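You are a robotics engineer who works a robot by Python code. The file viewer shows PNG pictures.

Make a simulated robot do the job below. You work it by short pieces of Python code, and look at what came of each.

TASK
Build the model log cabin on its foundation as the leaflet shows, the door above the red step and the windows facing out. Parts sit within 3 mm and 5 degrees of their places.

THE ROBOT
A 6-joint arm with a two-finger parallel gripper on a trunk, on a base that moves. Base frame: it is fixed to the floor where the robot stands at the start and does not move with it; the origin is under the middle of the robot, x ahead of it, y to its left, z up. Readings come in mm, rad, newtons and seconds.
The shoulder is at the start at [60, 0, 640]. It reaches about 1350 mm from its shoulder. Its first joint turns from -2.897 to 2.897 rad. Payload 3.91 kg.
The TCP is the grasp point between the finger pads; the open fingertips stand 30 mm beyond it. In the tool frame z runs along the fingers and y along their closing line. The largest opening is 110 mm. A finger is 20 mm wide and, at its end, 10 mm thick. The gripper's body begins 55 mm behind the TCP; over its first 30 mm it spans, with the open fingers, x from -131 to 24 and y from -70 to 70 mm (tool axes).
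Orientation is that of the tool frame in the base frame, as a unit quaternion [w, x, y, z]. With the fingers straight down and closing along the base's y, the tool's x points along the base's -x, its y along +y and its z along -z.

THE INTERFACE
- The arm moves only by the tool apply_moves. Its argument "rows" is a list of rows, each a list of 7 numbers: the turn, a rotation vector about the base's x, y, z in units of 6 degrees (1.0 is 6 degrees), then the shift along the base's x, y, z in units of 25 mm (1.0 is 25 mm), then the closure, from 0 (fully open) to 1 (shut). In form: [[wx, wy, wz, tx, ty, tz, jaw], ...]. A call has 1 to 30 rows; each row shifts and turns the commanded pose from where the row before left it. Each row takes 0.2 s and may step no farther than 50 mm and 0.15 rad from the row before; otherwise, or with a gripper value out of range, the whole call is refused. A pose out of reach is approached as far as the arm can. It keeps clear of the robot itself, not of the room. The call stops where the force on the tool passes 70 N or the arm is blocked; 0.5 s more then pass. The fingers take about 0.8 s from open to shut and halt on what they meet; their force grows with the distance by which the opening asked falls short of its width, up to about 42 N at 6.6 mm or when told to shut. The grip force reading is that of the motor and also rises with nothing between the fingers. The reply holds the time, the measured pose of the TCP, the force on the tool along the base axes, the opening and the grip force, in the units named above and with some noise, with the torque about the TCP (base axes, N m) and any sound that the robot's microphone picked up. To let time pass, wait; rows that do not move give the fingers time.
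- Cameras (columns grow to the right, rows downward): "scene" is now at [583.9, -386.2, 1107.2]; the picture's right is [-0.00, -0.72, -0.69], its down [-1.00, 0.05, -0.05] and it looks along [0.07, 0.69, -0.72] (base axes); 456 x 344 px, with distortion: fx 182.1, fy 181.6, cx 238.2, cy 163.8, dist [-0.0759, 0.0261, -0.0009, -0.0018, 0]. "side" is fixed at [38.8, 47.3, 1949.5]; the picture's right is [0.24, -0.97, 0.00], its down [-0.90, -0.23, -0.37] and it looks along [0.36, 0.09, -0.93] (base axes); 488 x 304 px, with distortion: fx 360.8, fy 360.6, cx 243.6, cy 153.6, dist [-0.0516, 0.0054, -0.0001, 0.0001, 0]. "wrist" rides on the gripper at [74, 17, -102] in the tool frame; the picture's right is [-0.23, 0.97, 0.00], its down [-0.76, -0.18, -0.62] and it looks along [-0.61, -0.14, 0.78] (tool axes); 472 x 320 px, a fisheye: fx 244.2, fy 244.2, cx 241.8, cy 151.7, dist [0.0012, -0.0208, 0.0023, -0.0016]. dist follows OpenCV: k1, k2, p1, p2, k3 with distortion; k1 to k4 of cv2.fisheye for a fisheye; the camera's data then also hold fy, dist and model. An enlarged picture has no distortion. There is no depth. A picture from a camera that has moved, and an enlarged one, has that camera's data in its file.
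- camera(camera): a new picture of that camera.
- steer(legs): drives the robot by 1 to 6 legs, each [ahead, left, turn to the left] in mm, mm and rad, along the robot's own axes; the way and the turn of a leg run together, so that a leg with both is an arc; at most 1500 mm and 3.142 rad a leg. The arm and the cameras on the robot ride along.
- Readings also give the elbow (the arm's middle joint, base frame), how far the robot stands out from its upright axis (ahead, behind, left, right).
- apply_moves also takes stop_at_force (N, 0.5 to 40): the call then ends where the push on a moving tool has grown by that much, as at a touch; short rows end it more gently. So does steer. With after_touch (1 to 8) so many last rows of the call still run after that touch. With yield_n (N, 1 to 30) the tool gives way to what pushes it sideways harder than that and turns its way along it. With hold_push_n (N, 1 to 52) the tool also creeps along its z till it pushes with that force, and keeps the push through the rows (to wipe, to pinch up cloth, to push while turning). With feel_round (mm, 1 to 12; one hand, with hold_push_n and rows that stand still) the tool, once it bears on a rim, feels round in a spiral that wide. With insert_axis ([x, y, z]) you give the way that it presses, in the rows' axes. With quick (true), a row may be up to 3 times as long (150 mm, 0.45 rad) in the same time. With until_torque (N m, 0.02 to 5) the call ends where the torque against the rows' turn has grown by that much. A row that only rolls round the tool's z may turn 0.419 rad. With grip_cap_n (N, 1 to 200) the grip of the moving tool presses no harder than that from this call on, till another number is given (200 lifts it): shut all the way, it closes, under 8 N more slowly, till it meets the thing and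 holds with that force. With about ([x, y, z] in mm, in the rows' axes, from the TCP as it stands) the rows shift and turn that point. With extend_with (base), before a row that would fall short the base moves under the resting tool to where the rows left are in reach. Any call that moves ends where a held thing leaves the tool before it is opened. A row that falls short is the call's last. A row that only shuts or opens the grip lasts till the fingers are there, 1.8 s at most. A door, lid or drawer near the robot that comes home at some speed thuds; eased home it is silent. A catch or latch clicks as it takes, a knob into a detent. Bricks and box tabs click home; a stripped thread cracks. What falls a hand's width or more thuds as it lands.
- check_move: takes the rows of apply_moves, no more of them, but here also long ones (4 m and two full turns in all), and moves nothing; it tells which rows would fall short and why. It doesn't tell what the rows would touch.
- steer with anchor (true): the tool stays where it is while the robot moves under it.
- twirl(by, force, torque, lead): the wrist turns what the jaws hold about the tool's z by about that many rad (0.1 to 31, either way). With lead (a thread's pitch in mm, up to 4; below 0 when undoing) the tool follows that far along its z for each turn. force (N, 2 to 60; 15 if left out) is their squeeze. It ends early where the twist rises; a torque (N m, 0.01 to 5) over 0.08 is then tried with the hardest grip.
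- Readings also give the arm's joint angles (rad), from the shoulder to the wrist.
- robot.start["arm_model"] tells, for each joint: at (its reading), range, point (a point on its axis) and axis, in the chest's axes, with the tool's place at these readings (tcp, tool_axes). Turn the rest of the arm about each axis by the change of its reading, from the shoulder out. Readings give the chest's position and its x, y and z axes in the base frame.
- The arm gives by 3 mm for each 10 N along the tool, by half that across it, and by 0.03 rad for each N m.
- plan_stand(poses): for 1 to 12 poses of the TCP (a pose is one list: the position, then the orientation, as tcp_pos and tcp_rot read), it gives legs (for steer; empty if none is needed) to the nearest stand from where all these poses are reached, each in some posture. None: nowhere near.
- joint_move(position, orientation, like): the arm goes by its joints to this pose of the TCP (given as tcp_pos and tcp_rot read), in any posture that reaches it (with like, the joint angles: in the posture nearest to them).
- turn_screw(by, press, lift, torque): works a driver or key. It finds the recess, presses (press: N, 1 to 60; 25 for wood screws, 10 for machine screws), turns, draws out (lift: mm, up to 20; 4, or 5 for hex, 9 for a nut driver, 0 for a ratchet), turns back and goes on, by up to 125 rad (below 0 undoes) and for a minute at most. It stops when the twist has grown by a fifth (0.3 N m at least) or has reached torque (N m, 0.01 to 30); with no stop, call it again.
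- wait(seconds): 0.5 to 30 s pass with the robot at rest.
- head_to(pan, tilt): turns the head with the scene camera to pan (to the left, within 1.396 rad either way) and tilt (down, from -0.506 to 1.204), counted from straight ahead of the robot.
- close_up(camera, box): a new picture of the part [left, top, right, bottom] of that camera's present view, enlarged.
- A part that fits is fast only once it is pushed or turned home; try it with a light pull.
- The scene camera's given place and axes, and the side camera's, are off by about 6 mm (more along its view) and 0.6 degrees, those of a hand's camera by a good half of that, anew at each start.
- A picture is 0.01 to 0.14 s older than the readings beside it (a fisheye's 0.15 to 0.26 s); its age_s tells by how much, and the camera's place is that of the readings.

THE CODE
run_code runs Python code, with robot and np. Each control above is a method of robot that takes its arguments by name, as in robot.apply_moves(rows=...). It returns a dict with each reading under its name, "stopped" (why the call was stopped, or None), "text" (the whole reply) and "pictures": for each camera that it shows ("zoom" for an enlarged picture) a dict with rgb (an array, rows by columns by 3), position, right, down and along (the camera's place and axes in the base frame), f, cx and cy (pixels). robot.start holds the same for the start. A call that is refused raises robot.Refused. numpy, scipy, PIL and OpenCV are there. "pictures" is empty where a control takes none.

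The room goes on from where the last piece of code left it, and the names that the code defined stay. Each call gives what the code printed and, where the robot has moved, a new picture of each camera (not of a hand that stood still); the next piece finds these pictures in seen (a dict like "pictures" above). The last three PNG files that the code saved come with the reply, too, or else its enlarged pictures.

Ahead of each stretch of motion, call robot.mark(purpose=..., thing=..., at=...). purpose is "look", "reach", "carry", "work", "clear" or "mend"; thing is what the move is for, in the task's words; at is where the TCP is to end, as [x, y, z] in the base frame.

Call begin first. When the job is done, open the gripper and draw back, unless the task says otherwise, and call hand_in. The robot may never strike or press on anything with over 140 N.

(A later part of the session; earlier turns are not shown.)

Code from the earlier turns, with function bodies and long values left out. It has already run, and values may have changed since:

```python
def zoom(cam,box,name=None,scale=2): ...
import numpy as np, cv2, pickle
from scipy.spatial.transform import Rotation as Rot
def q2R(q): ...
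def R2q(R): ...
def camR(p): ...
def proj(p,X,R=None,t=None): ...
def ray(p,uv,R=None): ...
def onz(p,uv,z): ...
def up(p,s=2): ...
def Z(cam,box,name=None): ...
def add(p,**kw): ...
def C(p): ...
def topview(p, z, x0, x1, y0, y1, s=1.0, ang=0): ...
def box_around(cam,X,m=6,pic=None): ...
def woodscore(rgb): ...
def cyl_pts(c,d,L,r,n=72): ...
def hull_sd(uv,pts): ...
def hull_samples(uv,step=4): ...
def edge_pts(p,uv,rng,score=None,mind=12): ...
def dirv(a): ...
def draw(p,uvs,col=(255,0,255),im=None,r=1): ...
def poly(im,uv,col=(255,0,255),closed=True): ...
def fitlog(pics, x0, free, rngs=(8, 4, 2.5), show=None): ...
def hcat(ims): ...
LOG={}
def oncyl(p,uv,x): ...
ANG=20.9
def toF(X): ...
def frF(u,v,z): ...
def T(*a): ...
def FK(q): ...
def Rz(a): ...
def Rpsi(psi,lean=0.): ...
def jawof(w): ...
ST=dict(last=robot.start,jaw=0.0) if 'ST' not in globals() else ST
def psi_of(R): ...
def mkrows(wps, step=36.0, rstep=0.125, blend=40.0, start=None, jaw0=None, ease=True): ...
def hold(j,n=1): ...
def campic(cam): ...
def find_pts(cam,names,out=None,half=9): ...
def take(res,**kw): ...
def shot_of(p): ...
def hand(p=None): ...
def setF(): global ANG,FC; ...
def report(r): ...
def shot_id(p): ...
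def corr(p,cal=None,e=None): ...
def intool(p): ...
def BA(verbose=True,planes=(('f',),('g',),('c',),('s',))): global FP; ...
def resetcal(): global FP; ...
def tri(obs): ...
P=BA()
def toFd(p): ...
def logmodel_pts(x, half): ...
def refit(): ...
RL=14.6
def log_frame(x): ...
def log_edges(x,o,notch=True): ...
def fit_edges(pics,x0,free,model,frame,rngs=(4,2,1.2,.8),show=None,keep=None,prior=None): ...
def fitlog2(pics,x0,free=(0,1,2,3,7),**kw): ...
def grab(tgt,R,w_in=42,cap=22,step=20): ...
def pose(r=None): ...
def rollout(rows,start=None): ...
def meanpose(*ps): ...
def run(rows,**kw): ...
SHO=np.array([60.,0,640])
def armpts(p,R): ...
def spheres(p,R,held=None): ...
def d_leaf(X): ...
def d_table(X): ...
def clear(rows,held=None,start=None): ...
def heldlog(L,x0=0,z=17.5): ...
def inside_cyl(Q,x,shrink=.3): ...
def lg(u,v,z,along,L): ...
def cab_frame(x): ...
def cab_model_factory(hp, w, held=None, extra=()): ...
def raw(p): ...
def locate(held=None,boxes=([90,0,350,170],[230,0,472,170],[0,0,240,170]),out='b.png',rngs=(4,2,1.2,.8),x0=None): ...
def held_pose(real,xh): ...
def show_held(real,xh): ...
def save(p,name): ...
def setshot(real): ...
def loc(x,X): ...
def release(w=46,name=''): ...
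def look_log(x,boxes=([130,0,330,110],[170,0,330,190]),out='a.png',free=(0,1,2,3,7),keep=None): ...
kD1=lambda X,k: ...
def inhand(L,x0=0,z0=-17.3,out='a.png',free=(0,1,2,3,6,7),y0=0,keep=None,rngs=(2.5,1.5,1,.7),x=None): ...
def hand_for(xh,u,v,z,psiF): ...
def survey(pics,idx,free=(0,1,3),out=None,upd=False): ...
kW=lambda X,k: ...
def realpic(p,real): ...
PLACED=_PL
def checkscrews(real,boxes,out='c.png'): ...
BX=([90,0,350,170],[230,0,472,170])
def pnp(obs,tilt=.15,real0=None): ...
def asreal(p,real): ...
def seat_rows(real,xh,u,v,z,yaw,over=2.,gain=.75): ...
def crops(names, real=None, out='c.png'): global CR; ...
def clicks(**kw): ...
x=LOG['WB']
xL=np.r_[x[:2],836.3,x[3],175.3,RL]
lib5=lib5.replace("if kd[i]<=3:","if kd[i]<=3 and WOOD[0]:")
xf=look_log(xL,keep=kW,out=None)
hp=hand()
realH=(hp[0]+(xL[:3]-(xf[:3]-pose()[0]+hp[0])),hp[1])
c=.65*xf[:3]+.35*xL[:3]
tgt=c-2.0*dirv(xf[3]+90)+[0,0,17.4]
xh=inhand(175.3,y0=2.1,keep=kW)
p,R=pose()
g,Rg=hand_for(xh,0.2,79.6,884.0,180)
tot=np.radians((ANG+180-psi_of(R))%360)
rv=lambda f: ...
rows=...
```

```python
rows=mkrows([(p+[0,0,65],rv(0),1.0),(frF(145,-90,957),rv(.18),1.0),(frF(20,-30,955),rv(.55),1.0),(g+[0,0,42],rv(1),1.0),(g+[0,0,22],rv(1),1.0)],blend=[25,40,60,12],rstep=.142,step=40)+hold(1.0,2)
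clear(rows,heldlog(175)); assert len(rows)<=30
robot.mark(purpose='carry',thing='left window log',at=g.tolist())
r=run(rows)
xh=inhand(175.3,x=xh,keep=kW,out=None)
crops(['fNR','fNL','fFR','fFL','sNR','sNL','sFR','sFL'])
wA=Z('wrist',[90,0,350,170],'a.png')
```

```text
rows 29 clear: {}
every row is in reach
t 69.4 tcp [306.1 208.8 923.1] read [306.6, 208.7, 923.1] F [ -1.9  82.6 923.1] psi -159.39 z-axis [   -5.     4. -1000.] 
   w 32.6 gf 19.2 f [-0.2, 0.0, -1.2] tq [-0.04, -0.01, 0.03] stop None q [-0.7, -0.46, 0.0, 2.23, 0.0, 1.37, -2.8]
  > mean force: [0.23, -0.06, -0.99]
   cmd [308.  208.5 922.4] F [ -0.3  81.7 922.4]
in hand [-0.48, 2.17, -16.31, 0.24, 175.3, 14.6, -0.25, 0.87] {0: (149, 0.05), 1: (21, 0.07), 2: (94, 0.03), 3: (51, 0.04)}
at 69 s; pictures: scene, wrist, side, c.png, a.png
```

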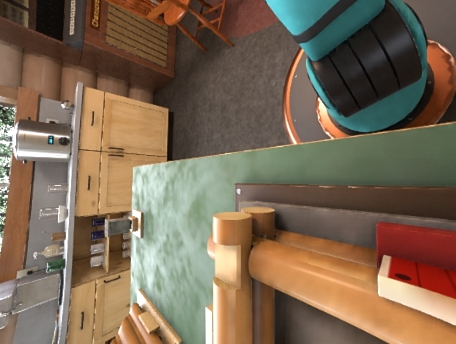

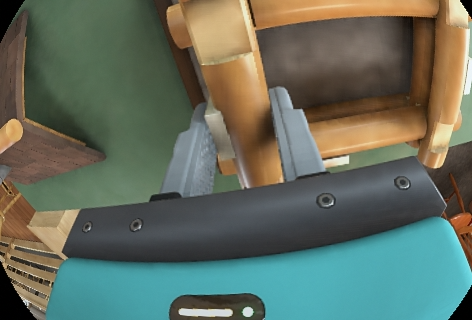

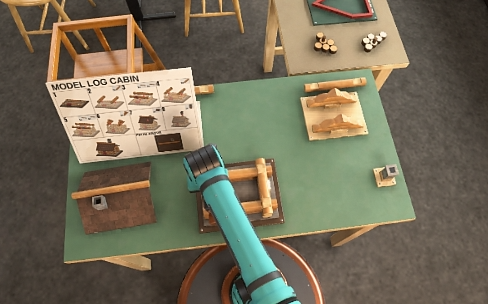

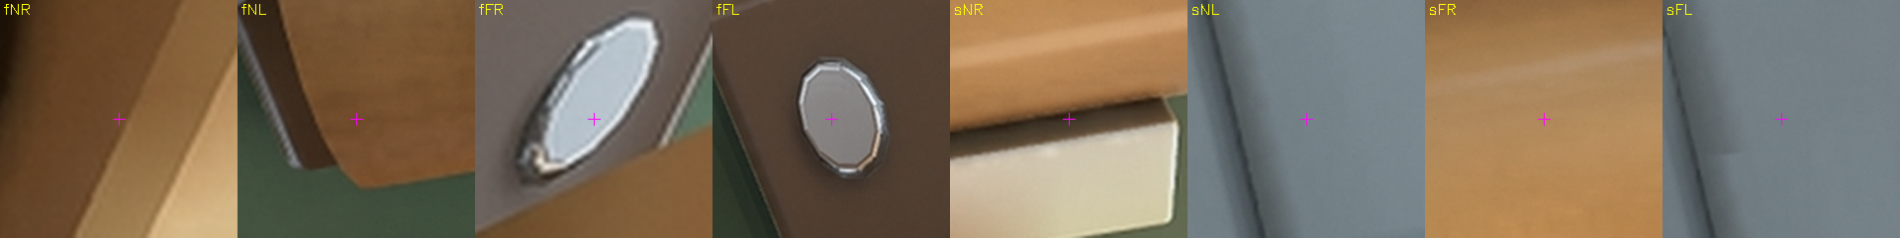

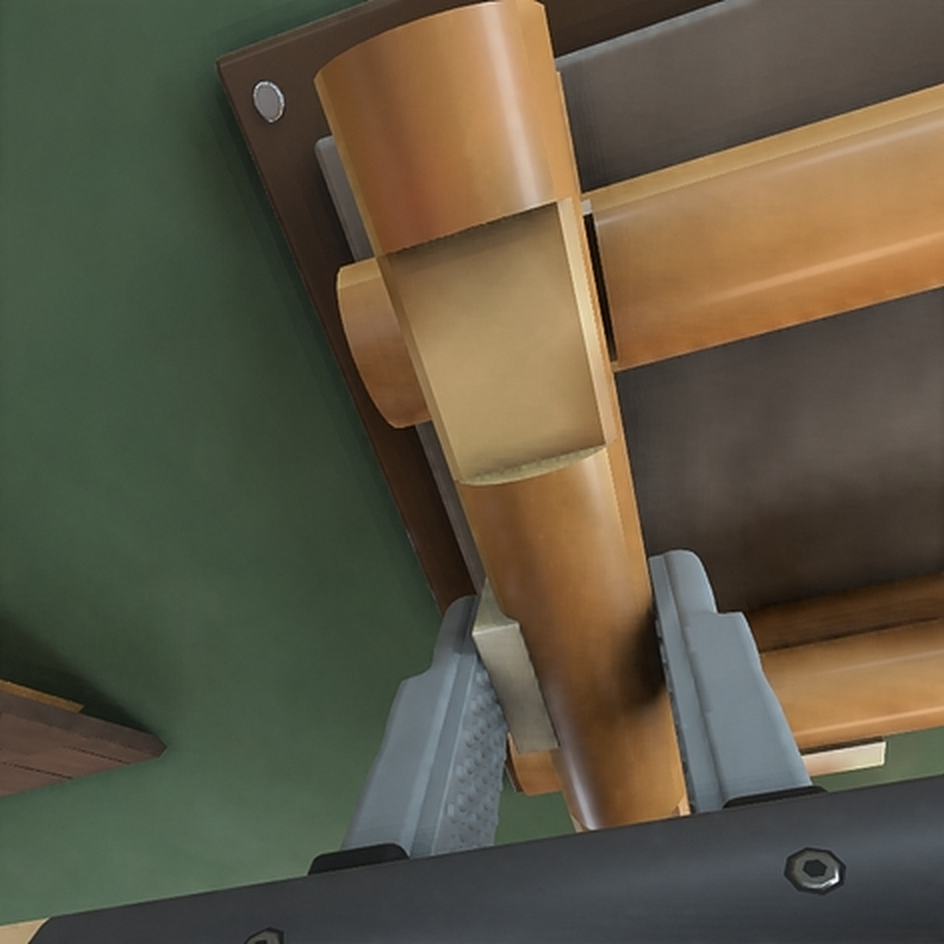

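```python
real=pnp(clicks(fFR=(604,95),fFL=(847,118))); show_held(real,xh)
def x0_from(real):
    hp=hand(); pF=toF(real[0]); RF=Rz(-ANG)@real[1]; R=hp[1]@RF.T; c=hp[0]-R@pF; pv=np.array([0,0,860.])
    return np.r_[c-pv+R@pv,Rot.from_matrix(R).as_euler('ZYX',degrees=True)]
real3=locate(xh,boxes=BX,rngs=(1.2,.8),x0=x0_from(real)); show_held(real3,xh)
```

```text
pnp hand in F [-0.5, 81.6, 924.32] psi -180.22 [   -3.     5. -1000.] res mm [0.01, 0.02, -0.0, -0.01]
held log in F [-0.08, 79.51, 908.0] yaw,pitch,roll [-179.98, 0.07, 0.57]
cabin [-1.5, 0.97, -0.99, -0.04, -0.1, -0.03] {0: (524, 0.09), 1: (103, 0.24), 2: (93, 0.2)}
hand in F [-0.78, 81.17, 924.17] psi -180.10 z [   -5.     6. -1000.]  cmd in F [-0.28, 81.71, 922.36] psi -180.00 [    0.    -0. -1000.]
held log in F [-0.39, 79.09, 907.84] yaw,pitch,roll [-179.85, -0.04, 0.53]
at 69 s; pictures: b.png
```

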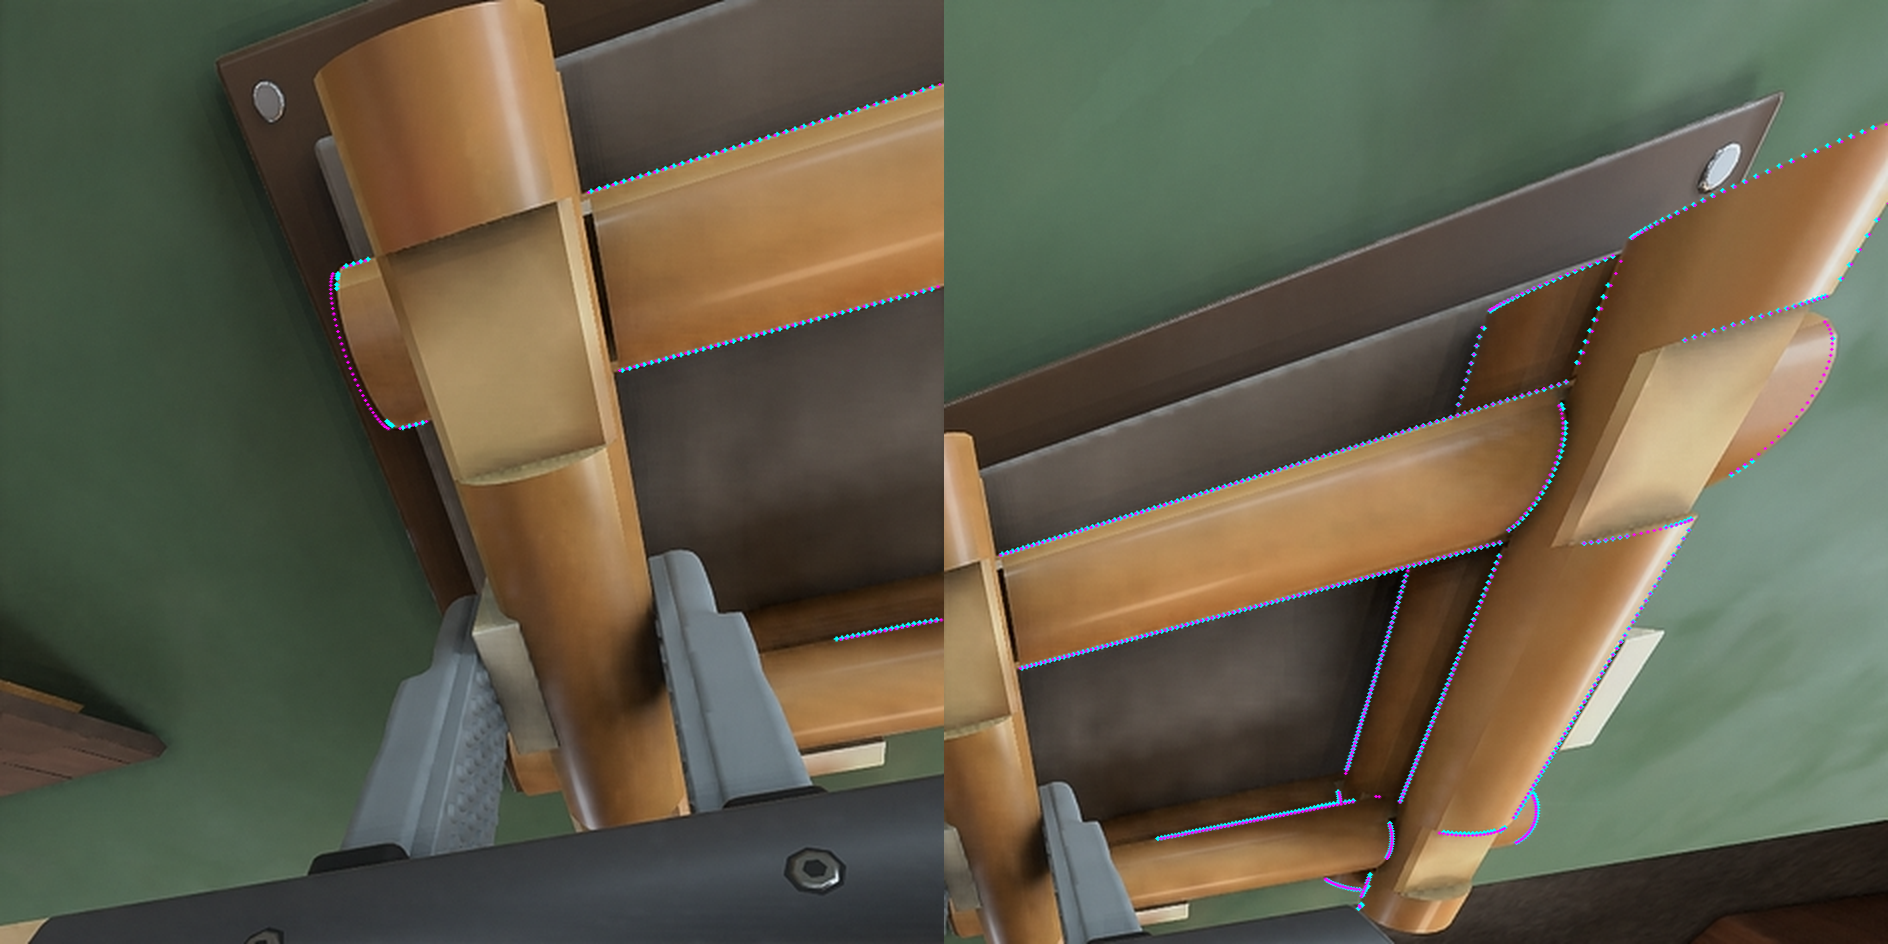

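```python
rows=seat_rows(real,xh,0.2,79.4,884.0,180,over=1.5)
r=run(rows+hold(1.0,2),stop_at_force=6)
xh2=inhand(175.3,x=xh,keep=kW,out=None)
crops(['fFR','fFL']); wA=Z('wrist',[90,0,350,170],'a.png')
```

```text
correction [0.26, -0.05, -24.0] -0.02
t 71.4 tcp [307.8 209.  900.2] read [307.6, 208.0, 899.3] F [ -0.2  82.3 900.2] psi -159.50 z-axis [   -4.     3. -1000.] 
   w 32.6 gf 19.5 f [-0.8, 1.0, -0.4] tq [0.03, -0.04, 0.0] stop stopped in row 8: the force on the tool changed by as much as was asked; the commanded pose now lies on the row's line, as far along as the tool got q [-0.7, -0.46, 0.0, 2.27, 0.0, 1.32, -2.8]
  > mean force: [0.94, -0.19, 6.17]
  > stopped in row 8: the force on the tool changed by as much as was asked; the commanded pose now lies on the row's line, as far along as the tool got
   cmd [307.7 208.5 899.7] F [ -0.5  81.8 899.7]
in hand [-0.48, 2.11, -16.35, 0.15, 175.3, 14.6, -0.48, 0.48] {0: (149, 0.02), 1: (22, 0.1), 2: (95, 0.02), 3: (51, 0.04)}
at 71 s; pictures: scene, wrist, side, c.png, a.png
```

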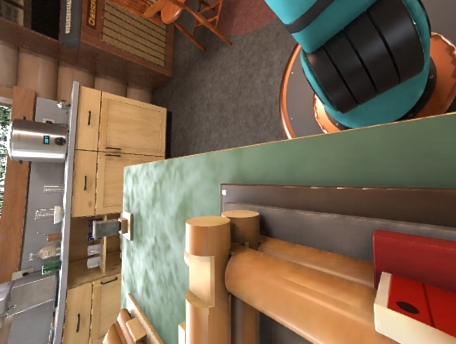

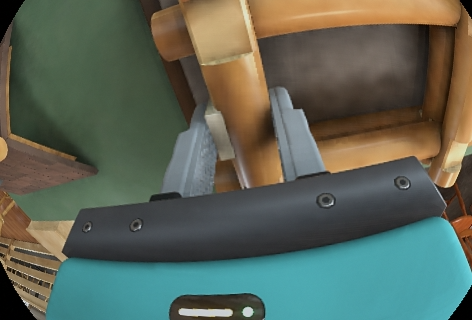

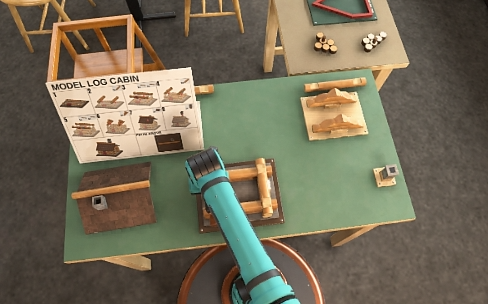

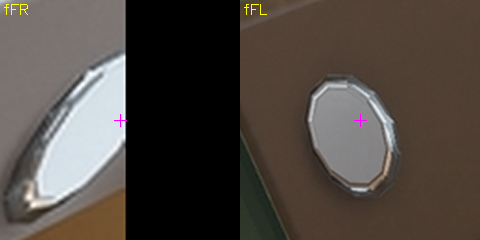

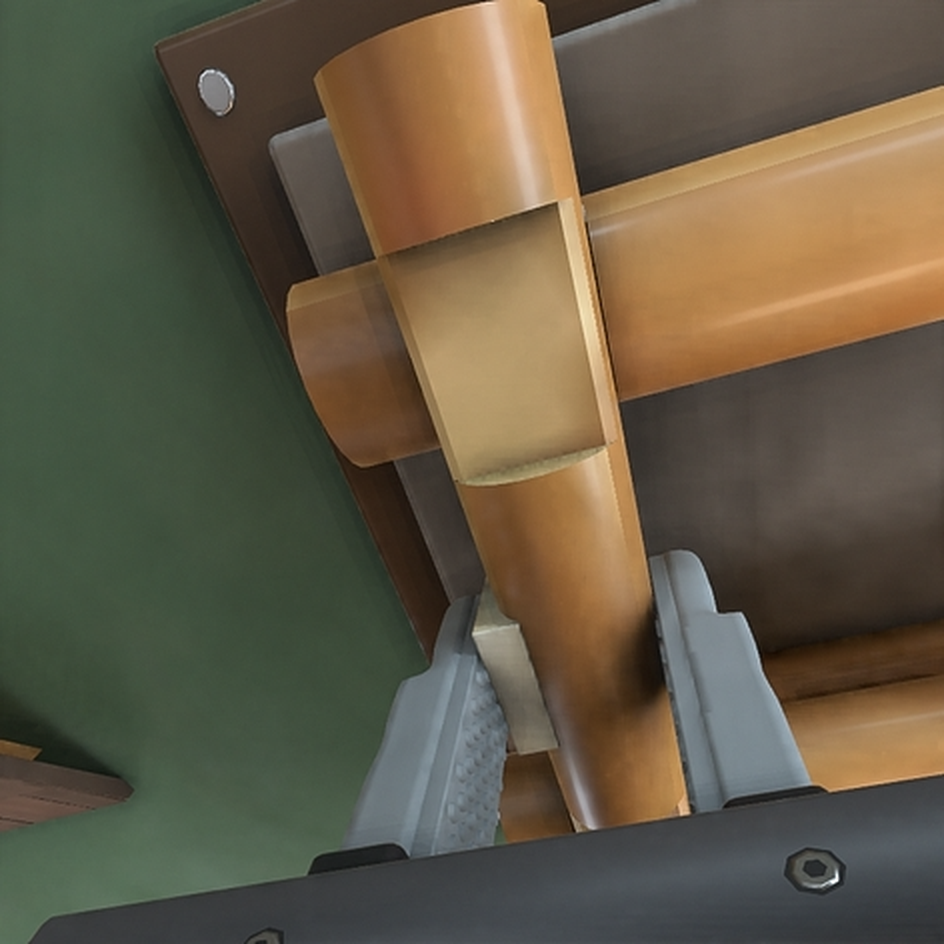

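```python
real=pnp(clicks(fFR=(95,122),fFL=(348,137))); show_held(real,xh2)
PLACED.append(lg(.1,79.3,884.0,'u',175.3)); PLACED[5][1]=-1.0
ST['cmd']=(frF(-.3,81.6,899.9),ST['cmd'][1])
p,R=pose(); x=LOG['L2']; xL=np.r_[x[:2],836.3,x[3],225.3,RL]; g=xL[:3]-15*dirv(xL[3])
rows=mkrows([(p+[0,0,62],R,jawof(50)),(frF(120,-170,975),Rpsi(160),jawof(50)),(np.r_[g[:2],965],Rpsi(xL[3]),jawof(50)),(np.r_[g[:2],893],Rpsi(xL[3]),jawof(50))],blend=[25,100,22],jaw0=jawof(50),step=42)+hold(jawof(50),2)
clear(rows+mkrows([(g+[0,0,17],Rpsi(xL[3]),0.5)],start=rollout(rows)[-1]))
W,E=armpts(g+[0,0,17],Rpsi(xL[3])); print(toF(E),np.degrees(np.arctan2(np.hypot(*(E-SHO)[:2]),(E-SHO)[2])))
```

```text
pnp hand in F [-0.06, 80.7, 900.2] psi -180.39 [   -3.     4. -1000.] res mm [0.01, 0.03, 0.0, -0.02]
held log in F [0.36, 78.65, 883.84] yaw,pitch,roll [179.76, 0.32, 0.25]
rows 25 clear: {('upper', 'table'): (22, 24)}
every row is in reach
[ -99.4 -145.1 1184.4] 23.682841892277978
at 71 s; pictures: scene, wrist, side
```

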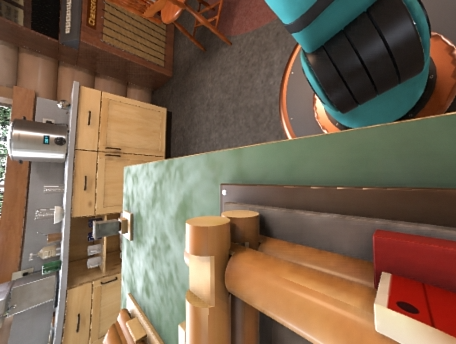

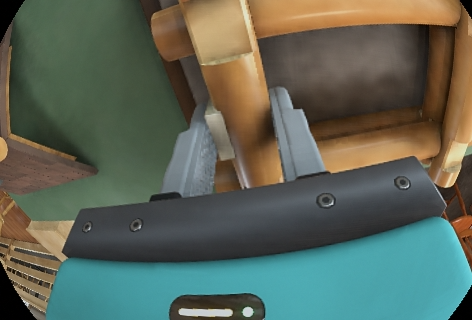

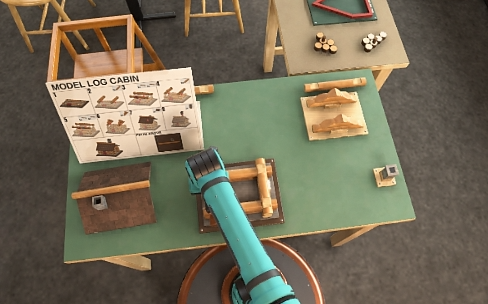

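```python
u1=Z('scene',[250,0,456,150]); q=C(u1); im=u1['rgb'].copy()
pts,T_,ax=FK(ST['last']['joint angles']); S_,E_=pts[1],pts[3]; d=(E_-S_)/np.linalg.norm(E_-S_); a2=ax[1]/np.linalg.norm(ax[1]); fw_=np.cross(a2,d)
print(S_,E_,d,a2,fw_)
for s in (0,80,130,180,230,280):
    c=S_+s*d; a=np.linspace(0,2*np.pi,60)
    for rr,col in ((60,(255,0,255)),(45,(255,255,0))):
        poly(im,proj(q,c+rr*(np.cos(a)[:,None]*a2+np.sin(a)[:,None]*fw_)),col)
save(im,'a.png')
u2=Z('side',[200,215,310,304]); q=C(u2); im=u2['rgb'].copy(); save(im,'b.png')
im=wA0=None
```

```text
[ 59.8  -0.6 639.6] [-108.1 -142.1 1192.2] [-0.3 -0.2  0.9] [-0.6  0.8 -0. ] [0.7 0.6 0.4]
at 71 s; pictures: a.png, b.png
```

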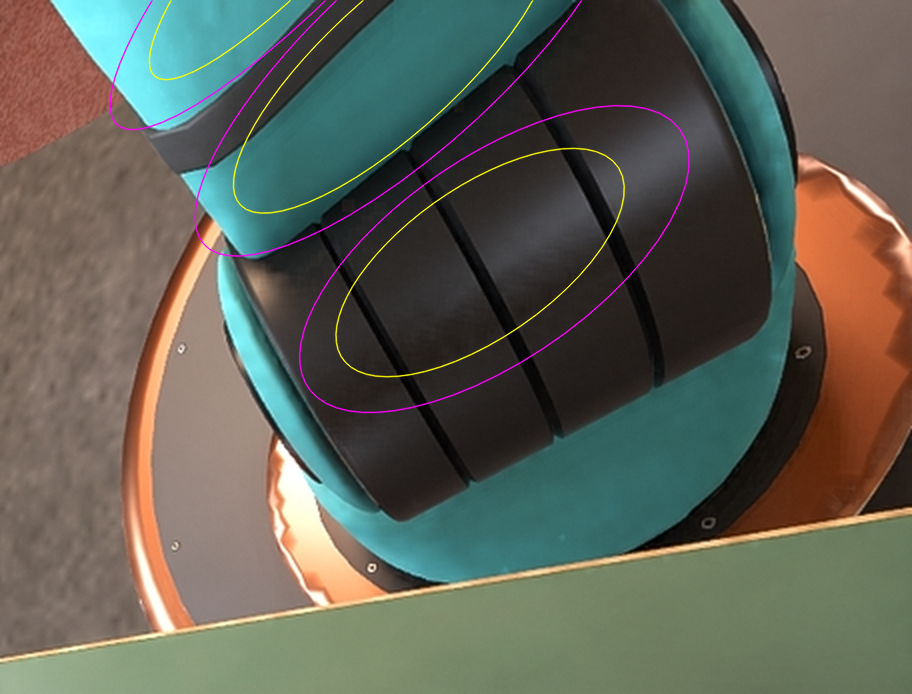

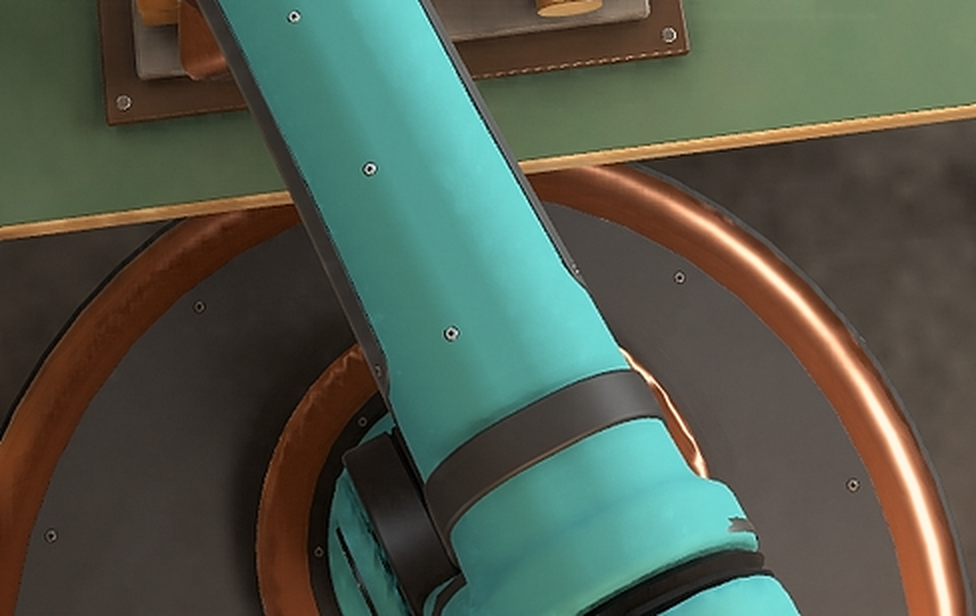

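```python
release(50,'left window log')
robot.mark(purpose='reach',thing='second plain long log',at=np.r_[g[:2],853.5].tolist())
r=run(rows)
xf=look_log(xL,boxes=([100,0,360,60],[170,0,330,190]))
cab=Z('side',[190,155,290,235],'b.png'); survey([cab],range(4,len(PLACED)))
Z('side',[220,200,330,304],'c.png');
```

```text
t 72.1 tcp [308.  208.  899.4] read [307.3, 209.0, 899.2] F [ -0.4  81.3 899.4] psi -159.52 z-axis [   -4.     3. -1000.] 
   w 50.5 gf 0.0 f [-0.5, 0.5, -0.3] tq [0.03, -0.01, 0.03] stop None q [-0.7, -0.45, 0.0, 2.27, 0.0, 1.32, -2.8]
  > mean force: [0.11, -0.08, 0.16]
   cmd [308.  208.3 899.9] F [ -0.3  81.6 899.9]
t 76.8 tcp [ 824.6 -124.6  893.5] read [824.4, -126.9, 892.1] F [ 364.9 -412.7  893.5] psi 111.54 z-axis [   -4.    -2. -1000.] 
   w 50.5 gf 0.0 f [0.5, 0.7, 0.0] tq [-0.01, -0.02, -0.01] stop None q [0.16, 0.32, 0.0, 1.5, -0.01, 1.32, -2.11]
  > mean force: [-0.2, 0.3, -0.42]
   cmd [ 823.4 -125.5  893. ] F [ 363.4 -413.2  893. ]
log [817.58, -109.29, 835.23, 111.73, 225.3, 14.6, 0.0, 0.57] {0: (408, 0.03), 1: (36, 0.02), 2: (73, 0.05), 3: (24, 0.03)} 
 in cmd frame [ 816.4 -110.3  834.8] vs map [-1.5  1.3 -1.5]
4 at [-54.25, -0.3, 869.0] off [0.25, 0.2, 0.0] yaw -0.07 pitch 0.00 {0: (208, 0.14), 1: (61, 0.11), 2: (12, 0.14)}
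5 at [55.59, -0.92, 868.9] off [0.49, 0.08, 0.0] yaw -0.14 pitch 0.00 {0: (211, 0.23), 1: (78, 0.28), 2: (13, 0.65)}
6 at [0.42, -80.99, 884.0] off [0.12, -0.19, 0.0] yaw 0.12 pitch 0.00 {0: (190, 0.12), 1: (105, 0.25), 2: (96, 0.07)}
7 at [0.23, 78.4, 884.0] off [0.13, -0.9, 0.0] yaw -0.08 pitch 0.00 {0: (201, 0.15), 1: (111, 0.29), 2: (93, 0.09)}
at 77 s; pictures: scene, wrist, side, a.png, b.png, c.png
```

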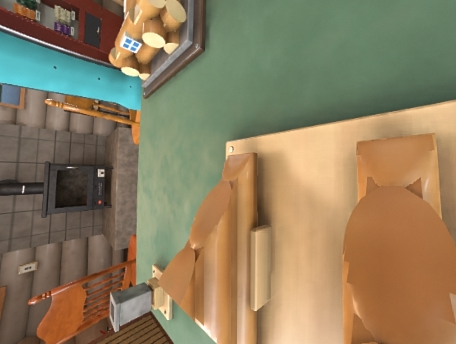

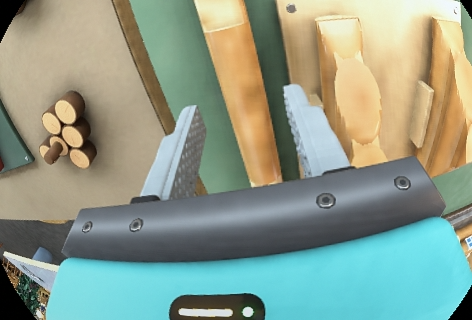

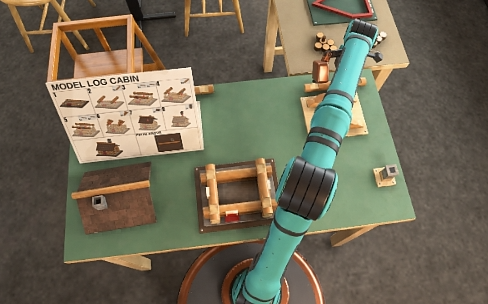

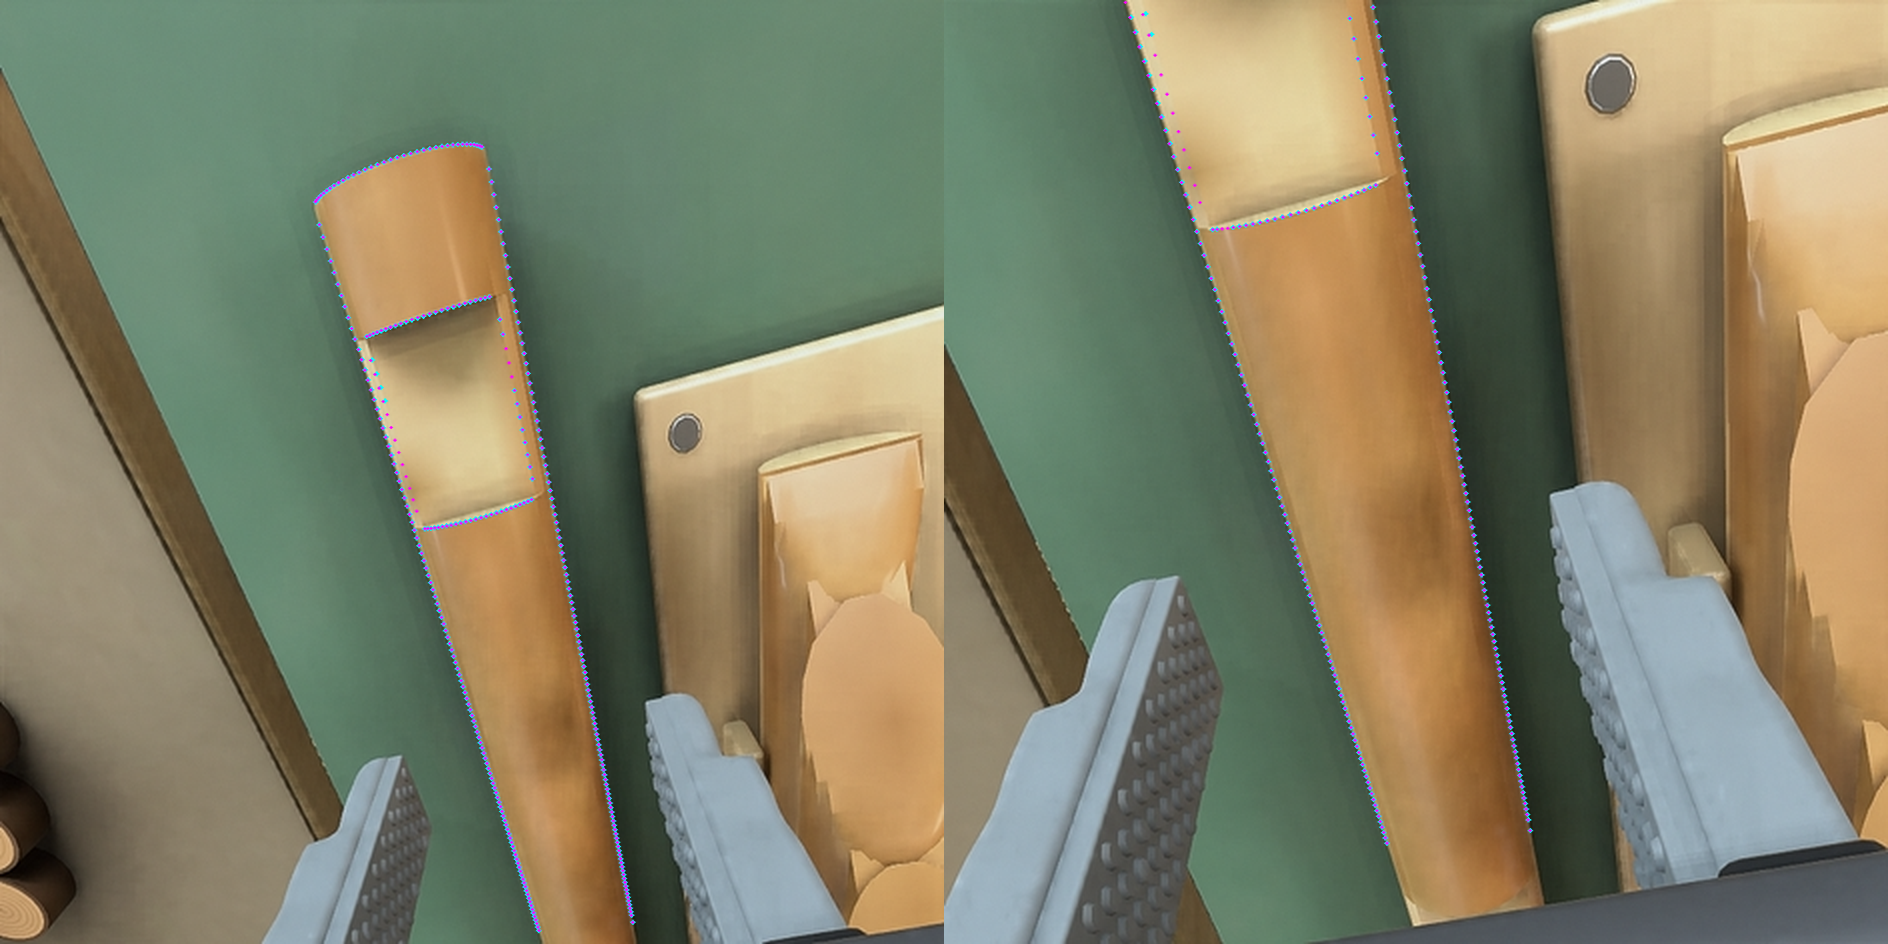

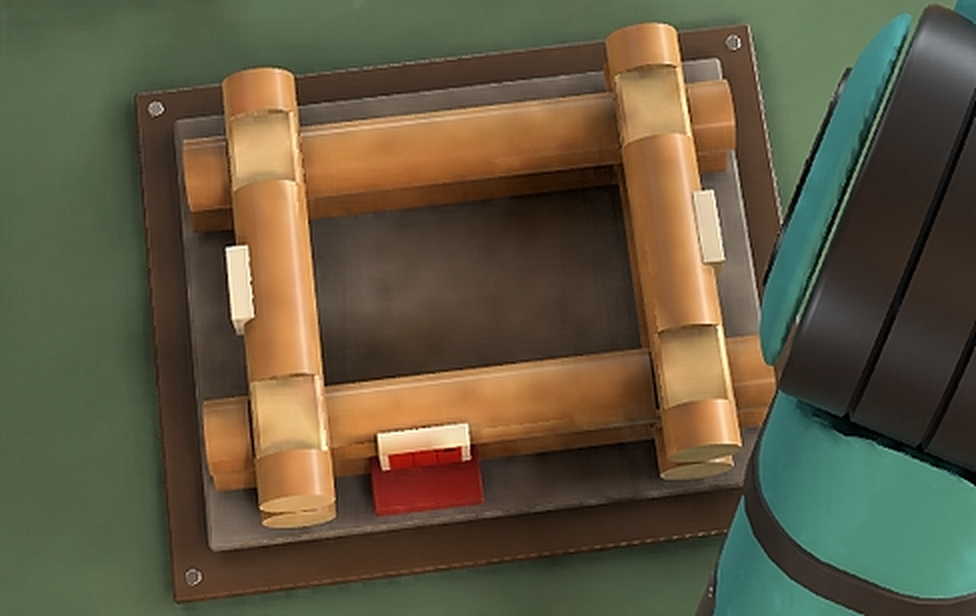

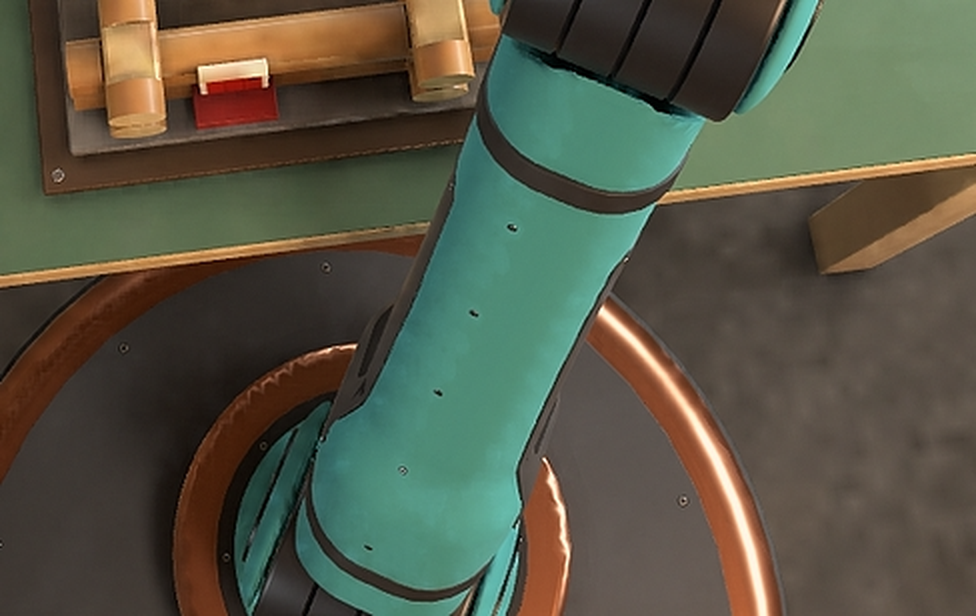

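```python
PLACED[6][:2]=(.2,-80.9); PLACED[7][:2]=(.1,78.5)
c=.65*xf[:3]+.35*xL[:3]; tgt=c-15*dirv(xf[3])+[0,0,17.6]; print(toF(tgt),toF(P['gFR']))
rows=mkrows([(tgt+[0,0,20],Rpsi(xf[3]),jawof(40)),(tgt,Rpsi(xf[3]),jawof(40))],step=16,blend=5)+hold(jawof(40))+hold(1.0,2)
r=run(rows,grip_cap_n=22)
xh=inhand(225.3,x0=15)
```

```text
[ 362.9 -412.   852.9] [ 320.9 -465.   829.7]
t 79.3 tcp [ 823.8 -124.5  852.5] read [823.7, -124.0, 852.1] F [ 364.2 -412.4  852.5] psi 111.49 z-axis [    3.     1. -1000.] 
   w 28.7 gf 20.3 f [0.2, -0.1, 0.5] tq [0.0, 0.02, -0.01] stop None q [0.16, 0.33, 0.0, 1.56, -0.0, 1.25, -2.11]
  > mean force: [-0.14, -0.1, -0.24]
   cmd [ 822.5 -124.6  852.9] F [ 362.9 -412.   852.9]
in hand [15.27, 0.11, -16.99, -0.03, 225.3, 14.6, -0.22, -15.27] {0: (165, 0.02), 1: (35, 0.03), 2: (75, 0.04), 3: (21, 0.02)}
at 79 s; pictures: scene, wrist, side, a.png
```

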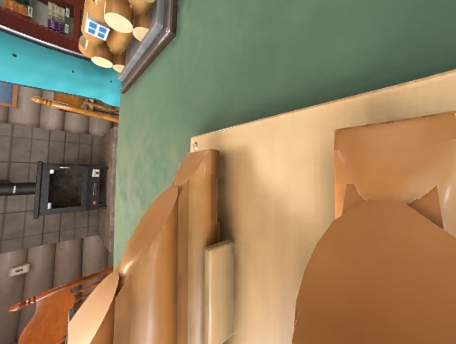

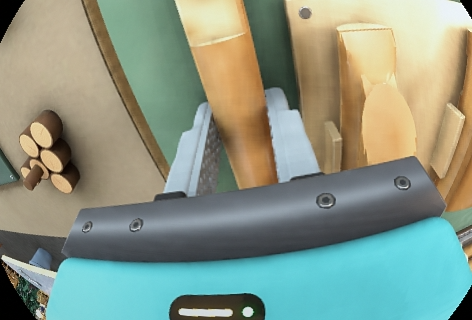

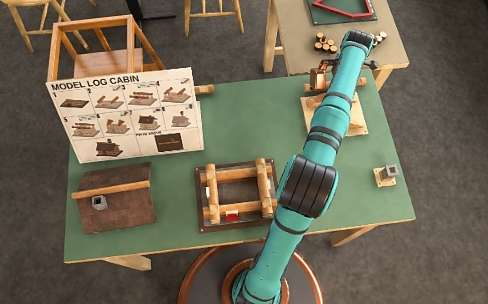

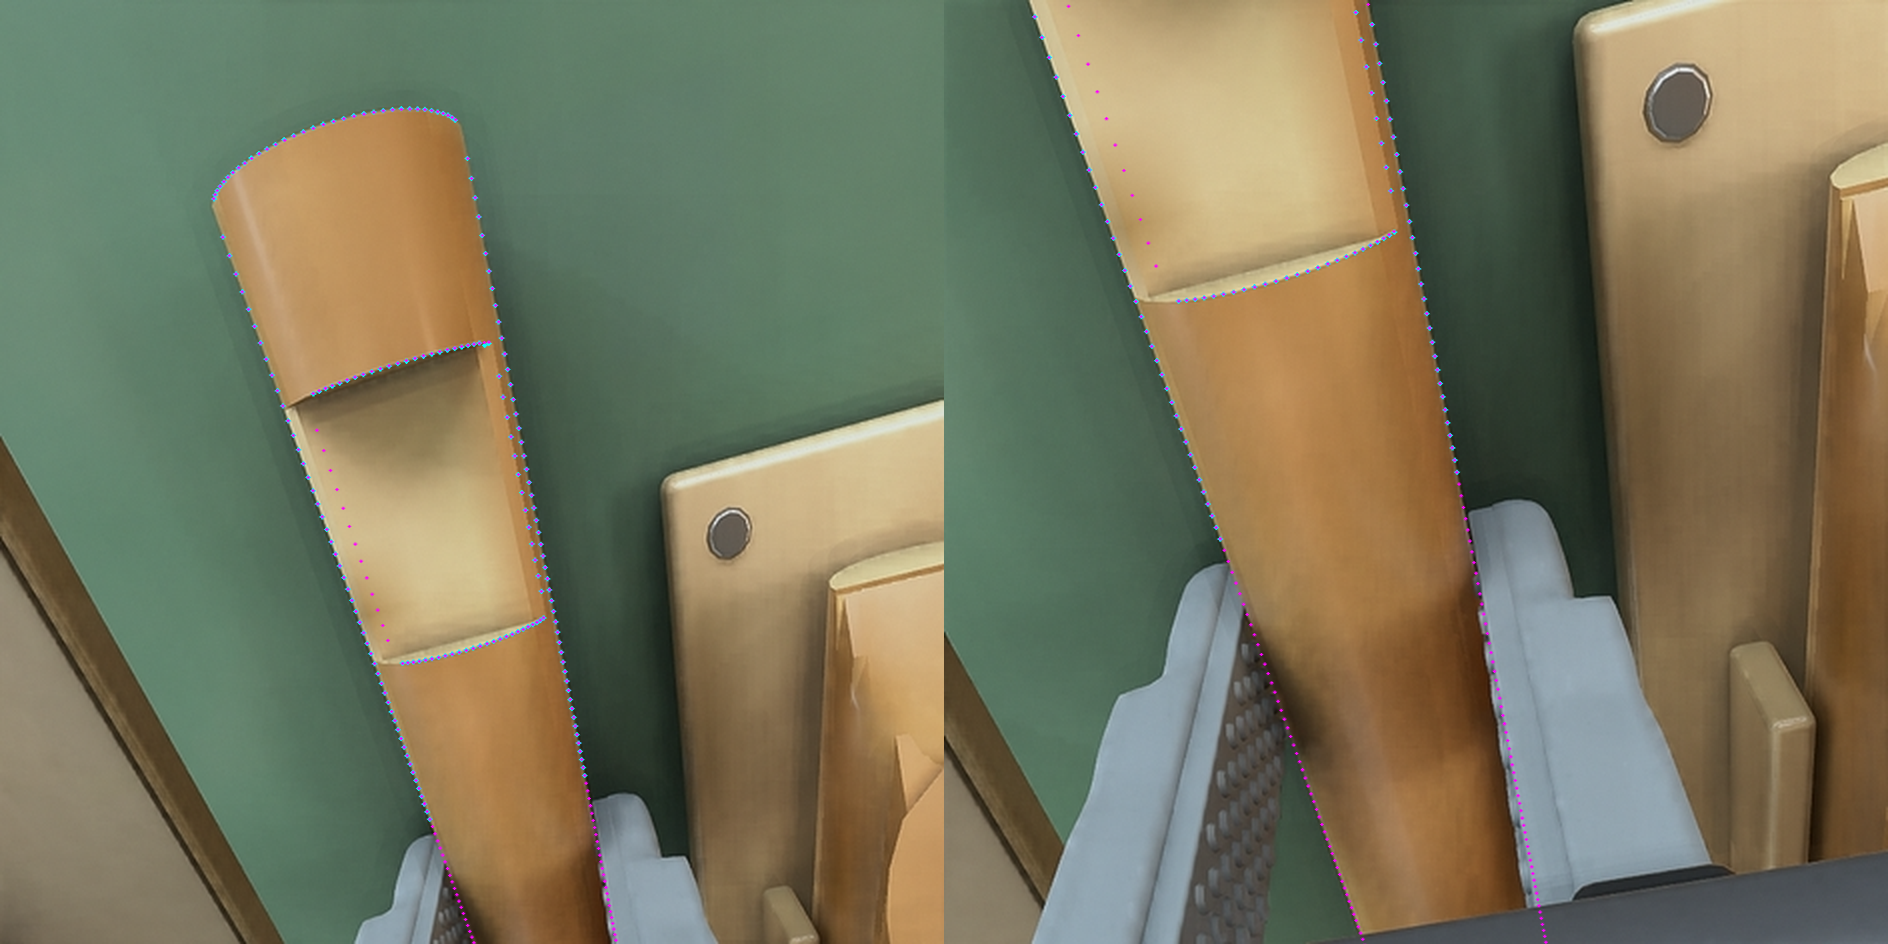

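```python
xh[7]=0
p,R=pose(); g,Rg=hand_for(xh,55.2,-.6,898.8,90)
rows=mkrows([(p+[0,0,118],R,1.0),(g+[0,0,52],Rg,1.0),(g+[0,0,22],Rg,1.0)],blend=[22,26],step=40)+hold(1.0,2)
clear(rows,heldlog(225,15))
robot.mark(purpose='carry',thing='second plain long log',at=g.tolist())
r=run(rows)
xh=inhand(225.3,x0=15,x=xh,out=None,free=(0,1,2,3,6))
crops(['fNR','fNL','fFR','fFL']); wA=Z('wrist',[90,0,350,170],'a.png')
```

```text
rows 20 clear: {('upper', 'table'): (24, 0)}
every row is in reach
t 83.4 tcp [392.9 137.9 937. ] read [393.7, 137.6, 934.5] F [ 54.2 -14.4 937. ] psi 110.45 z-axis [   -4.     2. -1000.] 
   w 28.7 gf 19.8 f [0.2, -0.2, -1.1] tq [-0.01, -0.03, -0.01] stop None q [-0.39, -0.39, 0.0, 2.16, 0.0, 1.38, -1.54]
  > mean force: [0.43, 0.22, -1.32]
   cmd [394.5 136.9 937.8] F [ 55.3 -15.9 937.8]
in hand [15.44, 0.75, -14.84, 0.34, 225.3, 14.6, 1.06, 0.0] {0: (164, 0.05), 1: (35, 0.05), 2: (74, 0.07), 3: (35, 0.16)}
at 83 s; pictures: scene, wrist, side, c.png, a.png
```

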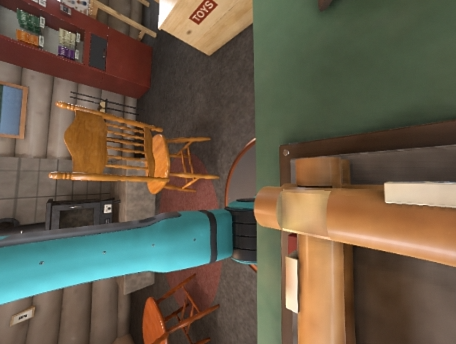

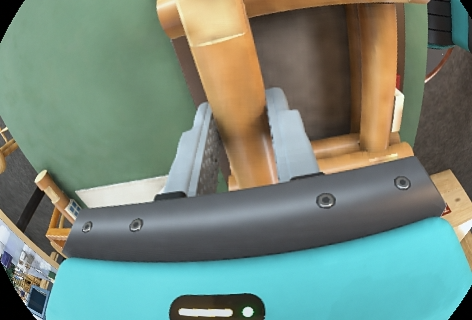

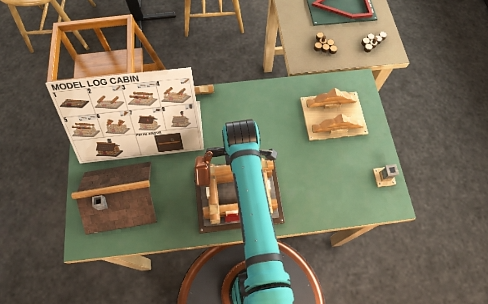

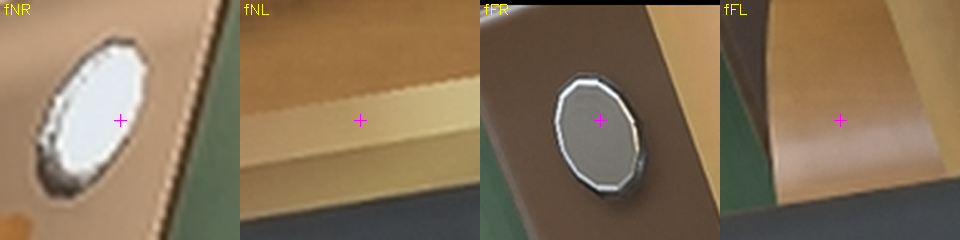

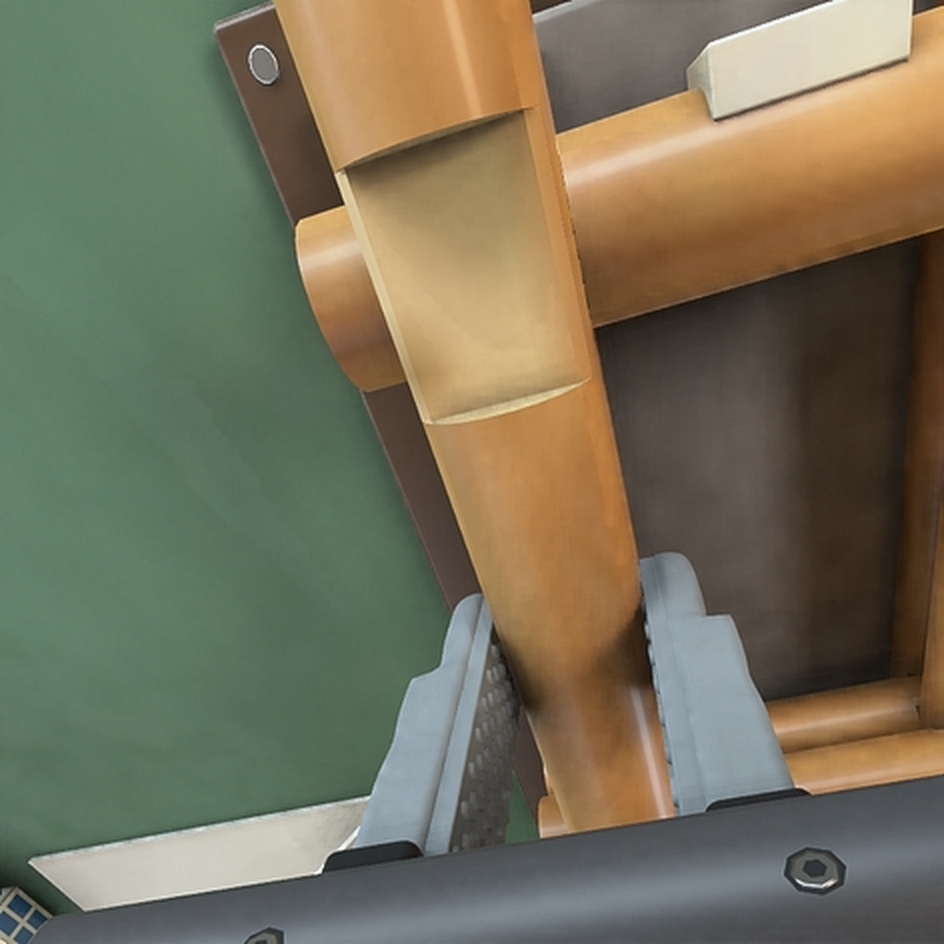

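```python
xh=inhand(225.3,x0=15,x=np.array([15.27,.11,-17,0,225.3,RL,-.2,0]),free=(0,2,6),rngs=(1.2,.8,.6))
real=pnp(clicks(fNR=(99,110),fFR=(597,135))); show_held(real,xh)
real3=locate(xh,boxes=BX,rngs=(1.2,.8),x0=x0_from(real)); show_held(real3,xh)
```

```text
in hand [15.28, 0.11, -17.2, 0.0, 225.3, 14.6, -0.3, 0.0] {0: (150, 0.04), 1: (35, 0.05), 2: (75, 0.03), 3: (36, 0.19)}
pnp hand in F [55.62, -16.26, 939.19] psi 89.53 [   -3.     3. -1000.] res mm [0.03, 0.04, -0.03, -0.02]
held log in F [55.58, -0.93, 922.04] yaw,pitch,roll [89.53, 0.12, 0.18]
cabin [-1.54, 1.25, -1.9, 0.2, 0.3, -0.03] {0: (437, 0.17), 1: (160, 0.12), 2: (51, 0.09), 4: (10, 0.61)}
hand in F [54.7, -16.3, 939.19] psi 89.50 z [    2.     4. -1000.]  cmd in F [55.31, -15.87, 937.79] psi -270.00 [    0.    -0. -1000.]
held log in F [54.76, -0.95, 922.05] yaw,pitch,roll [89.5, 0.07, -0.11]
at 83 s; pictures: a.png, b.png
```

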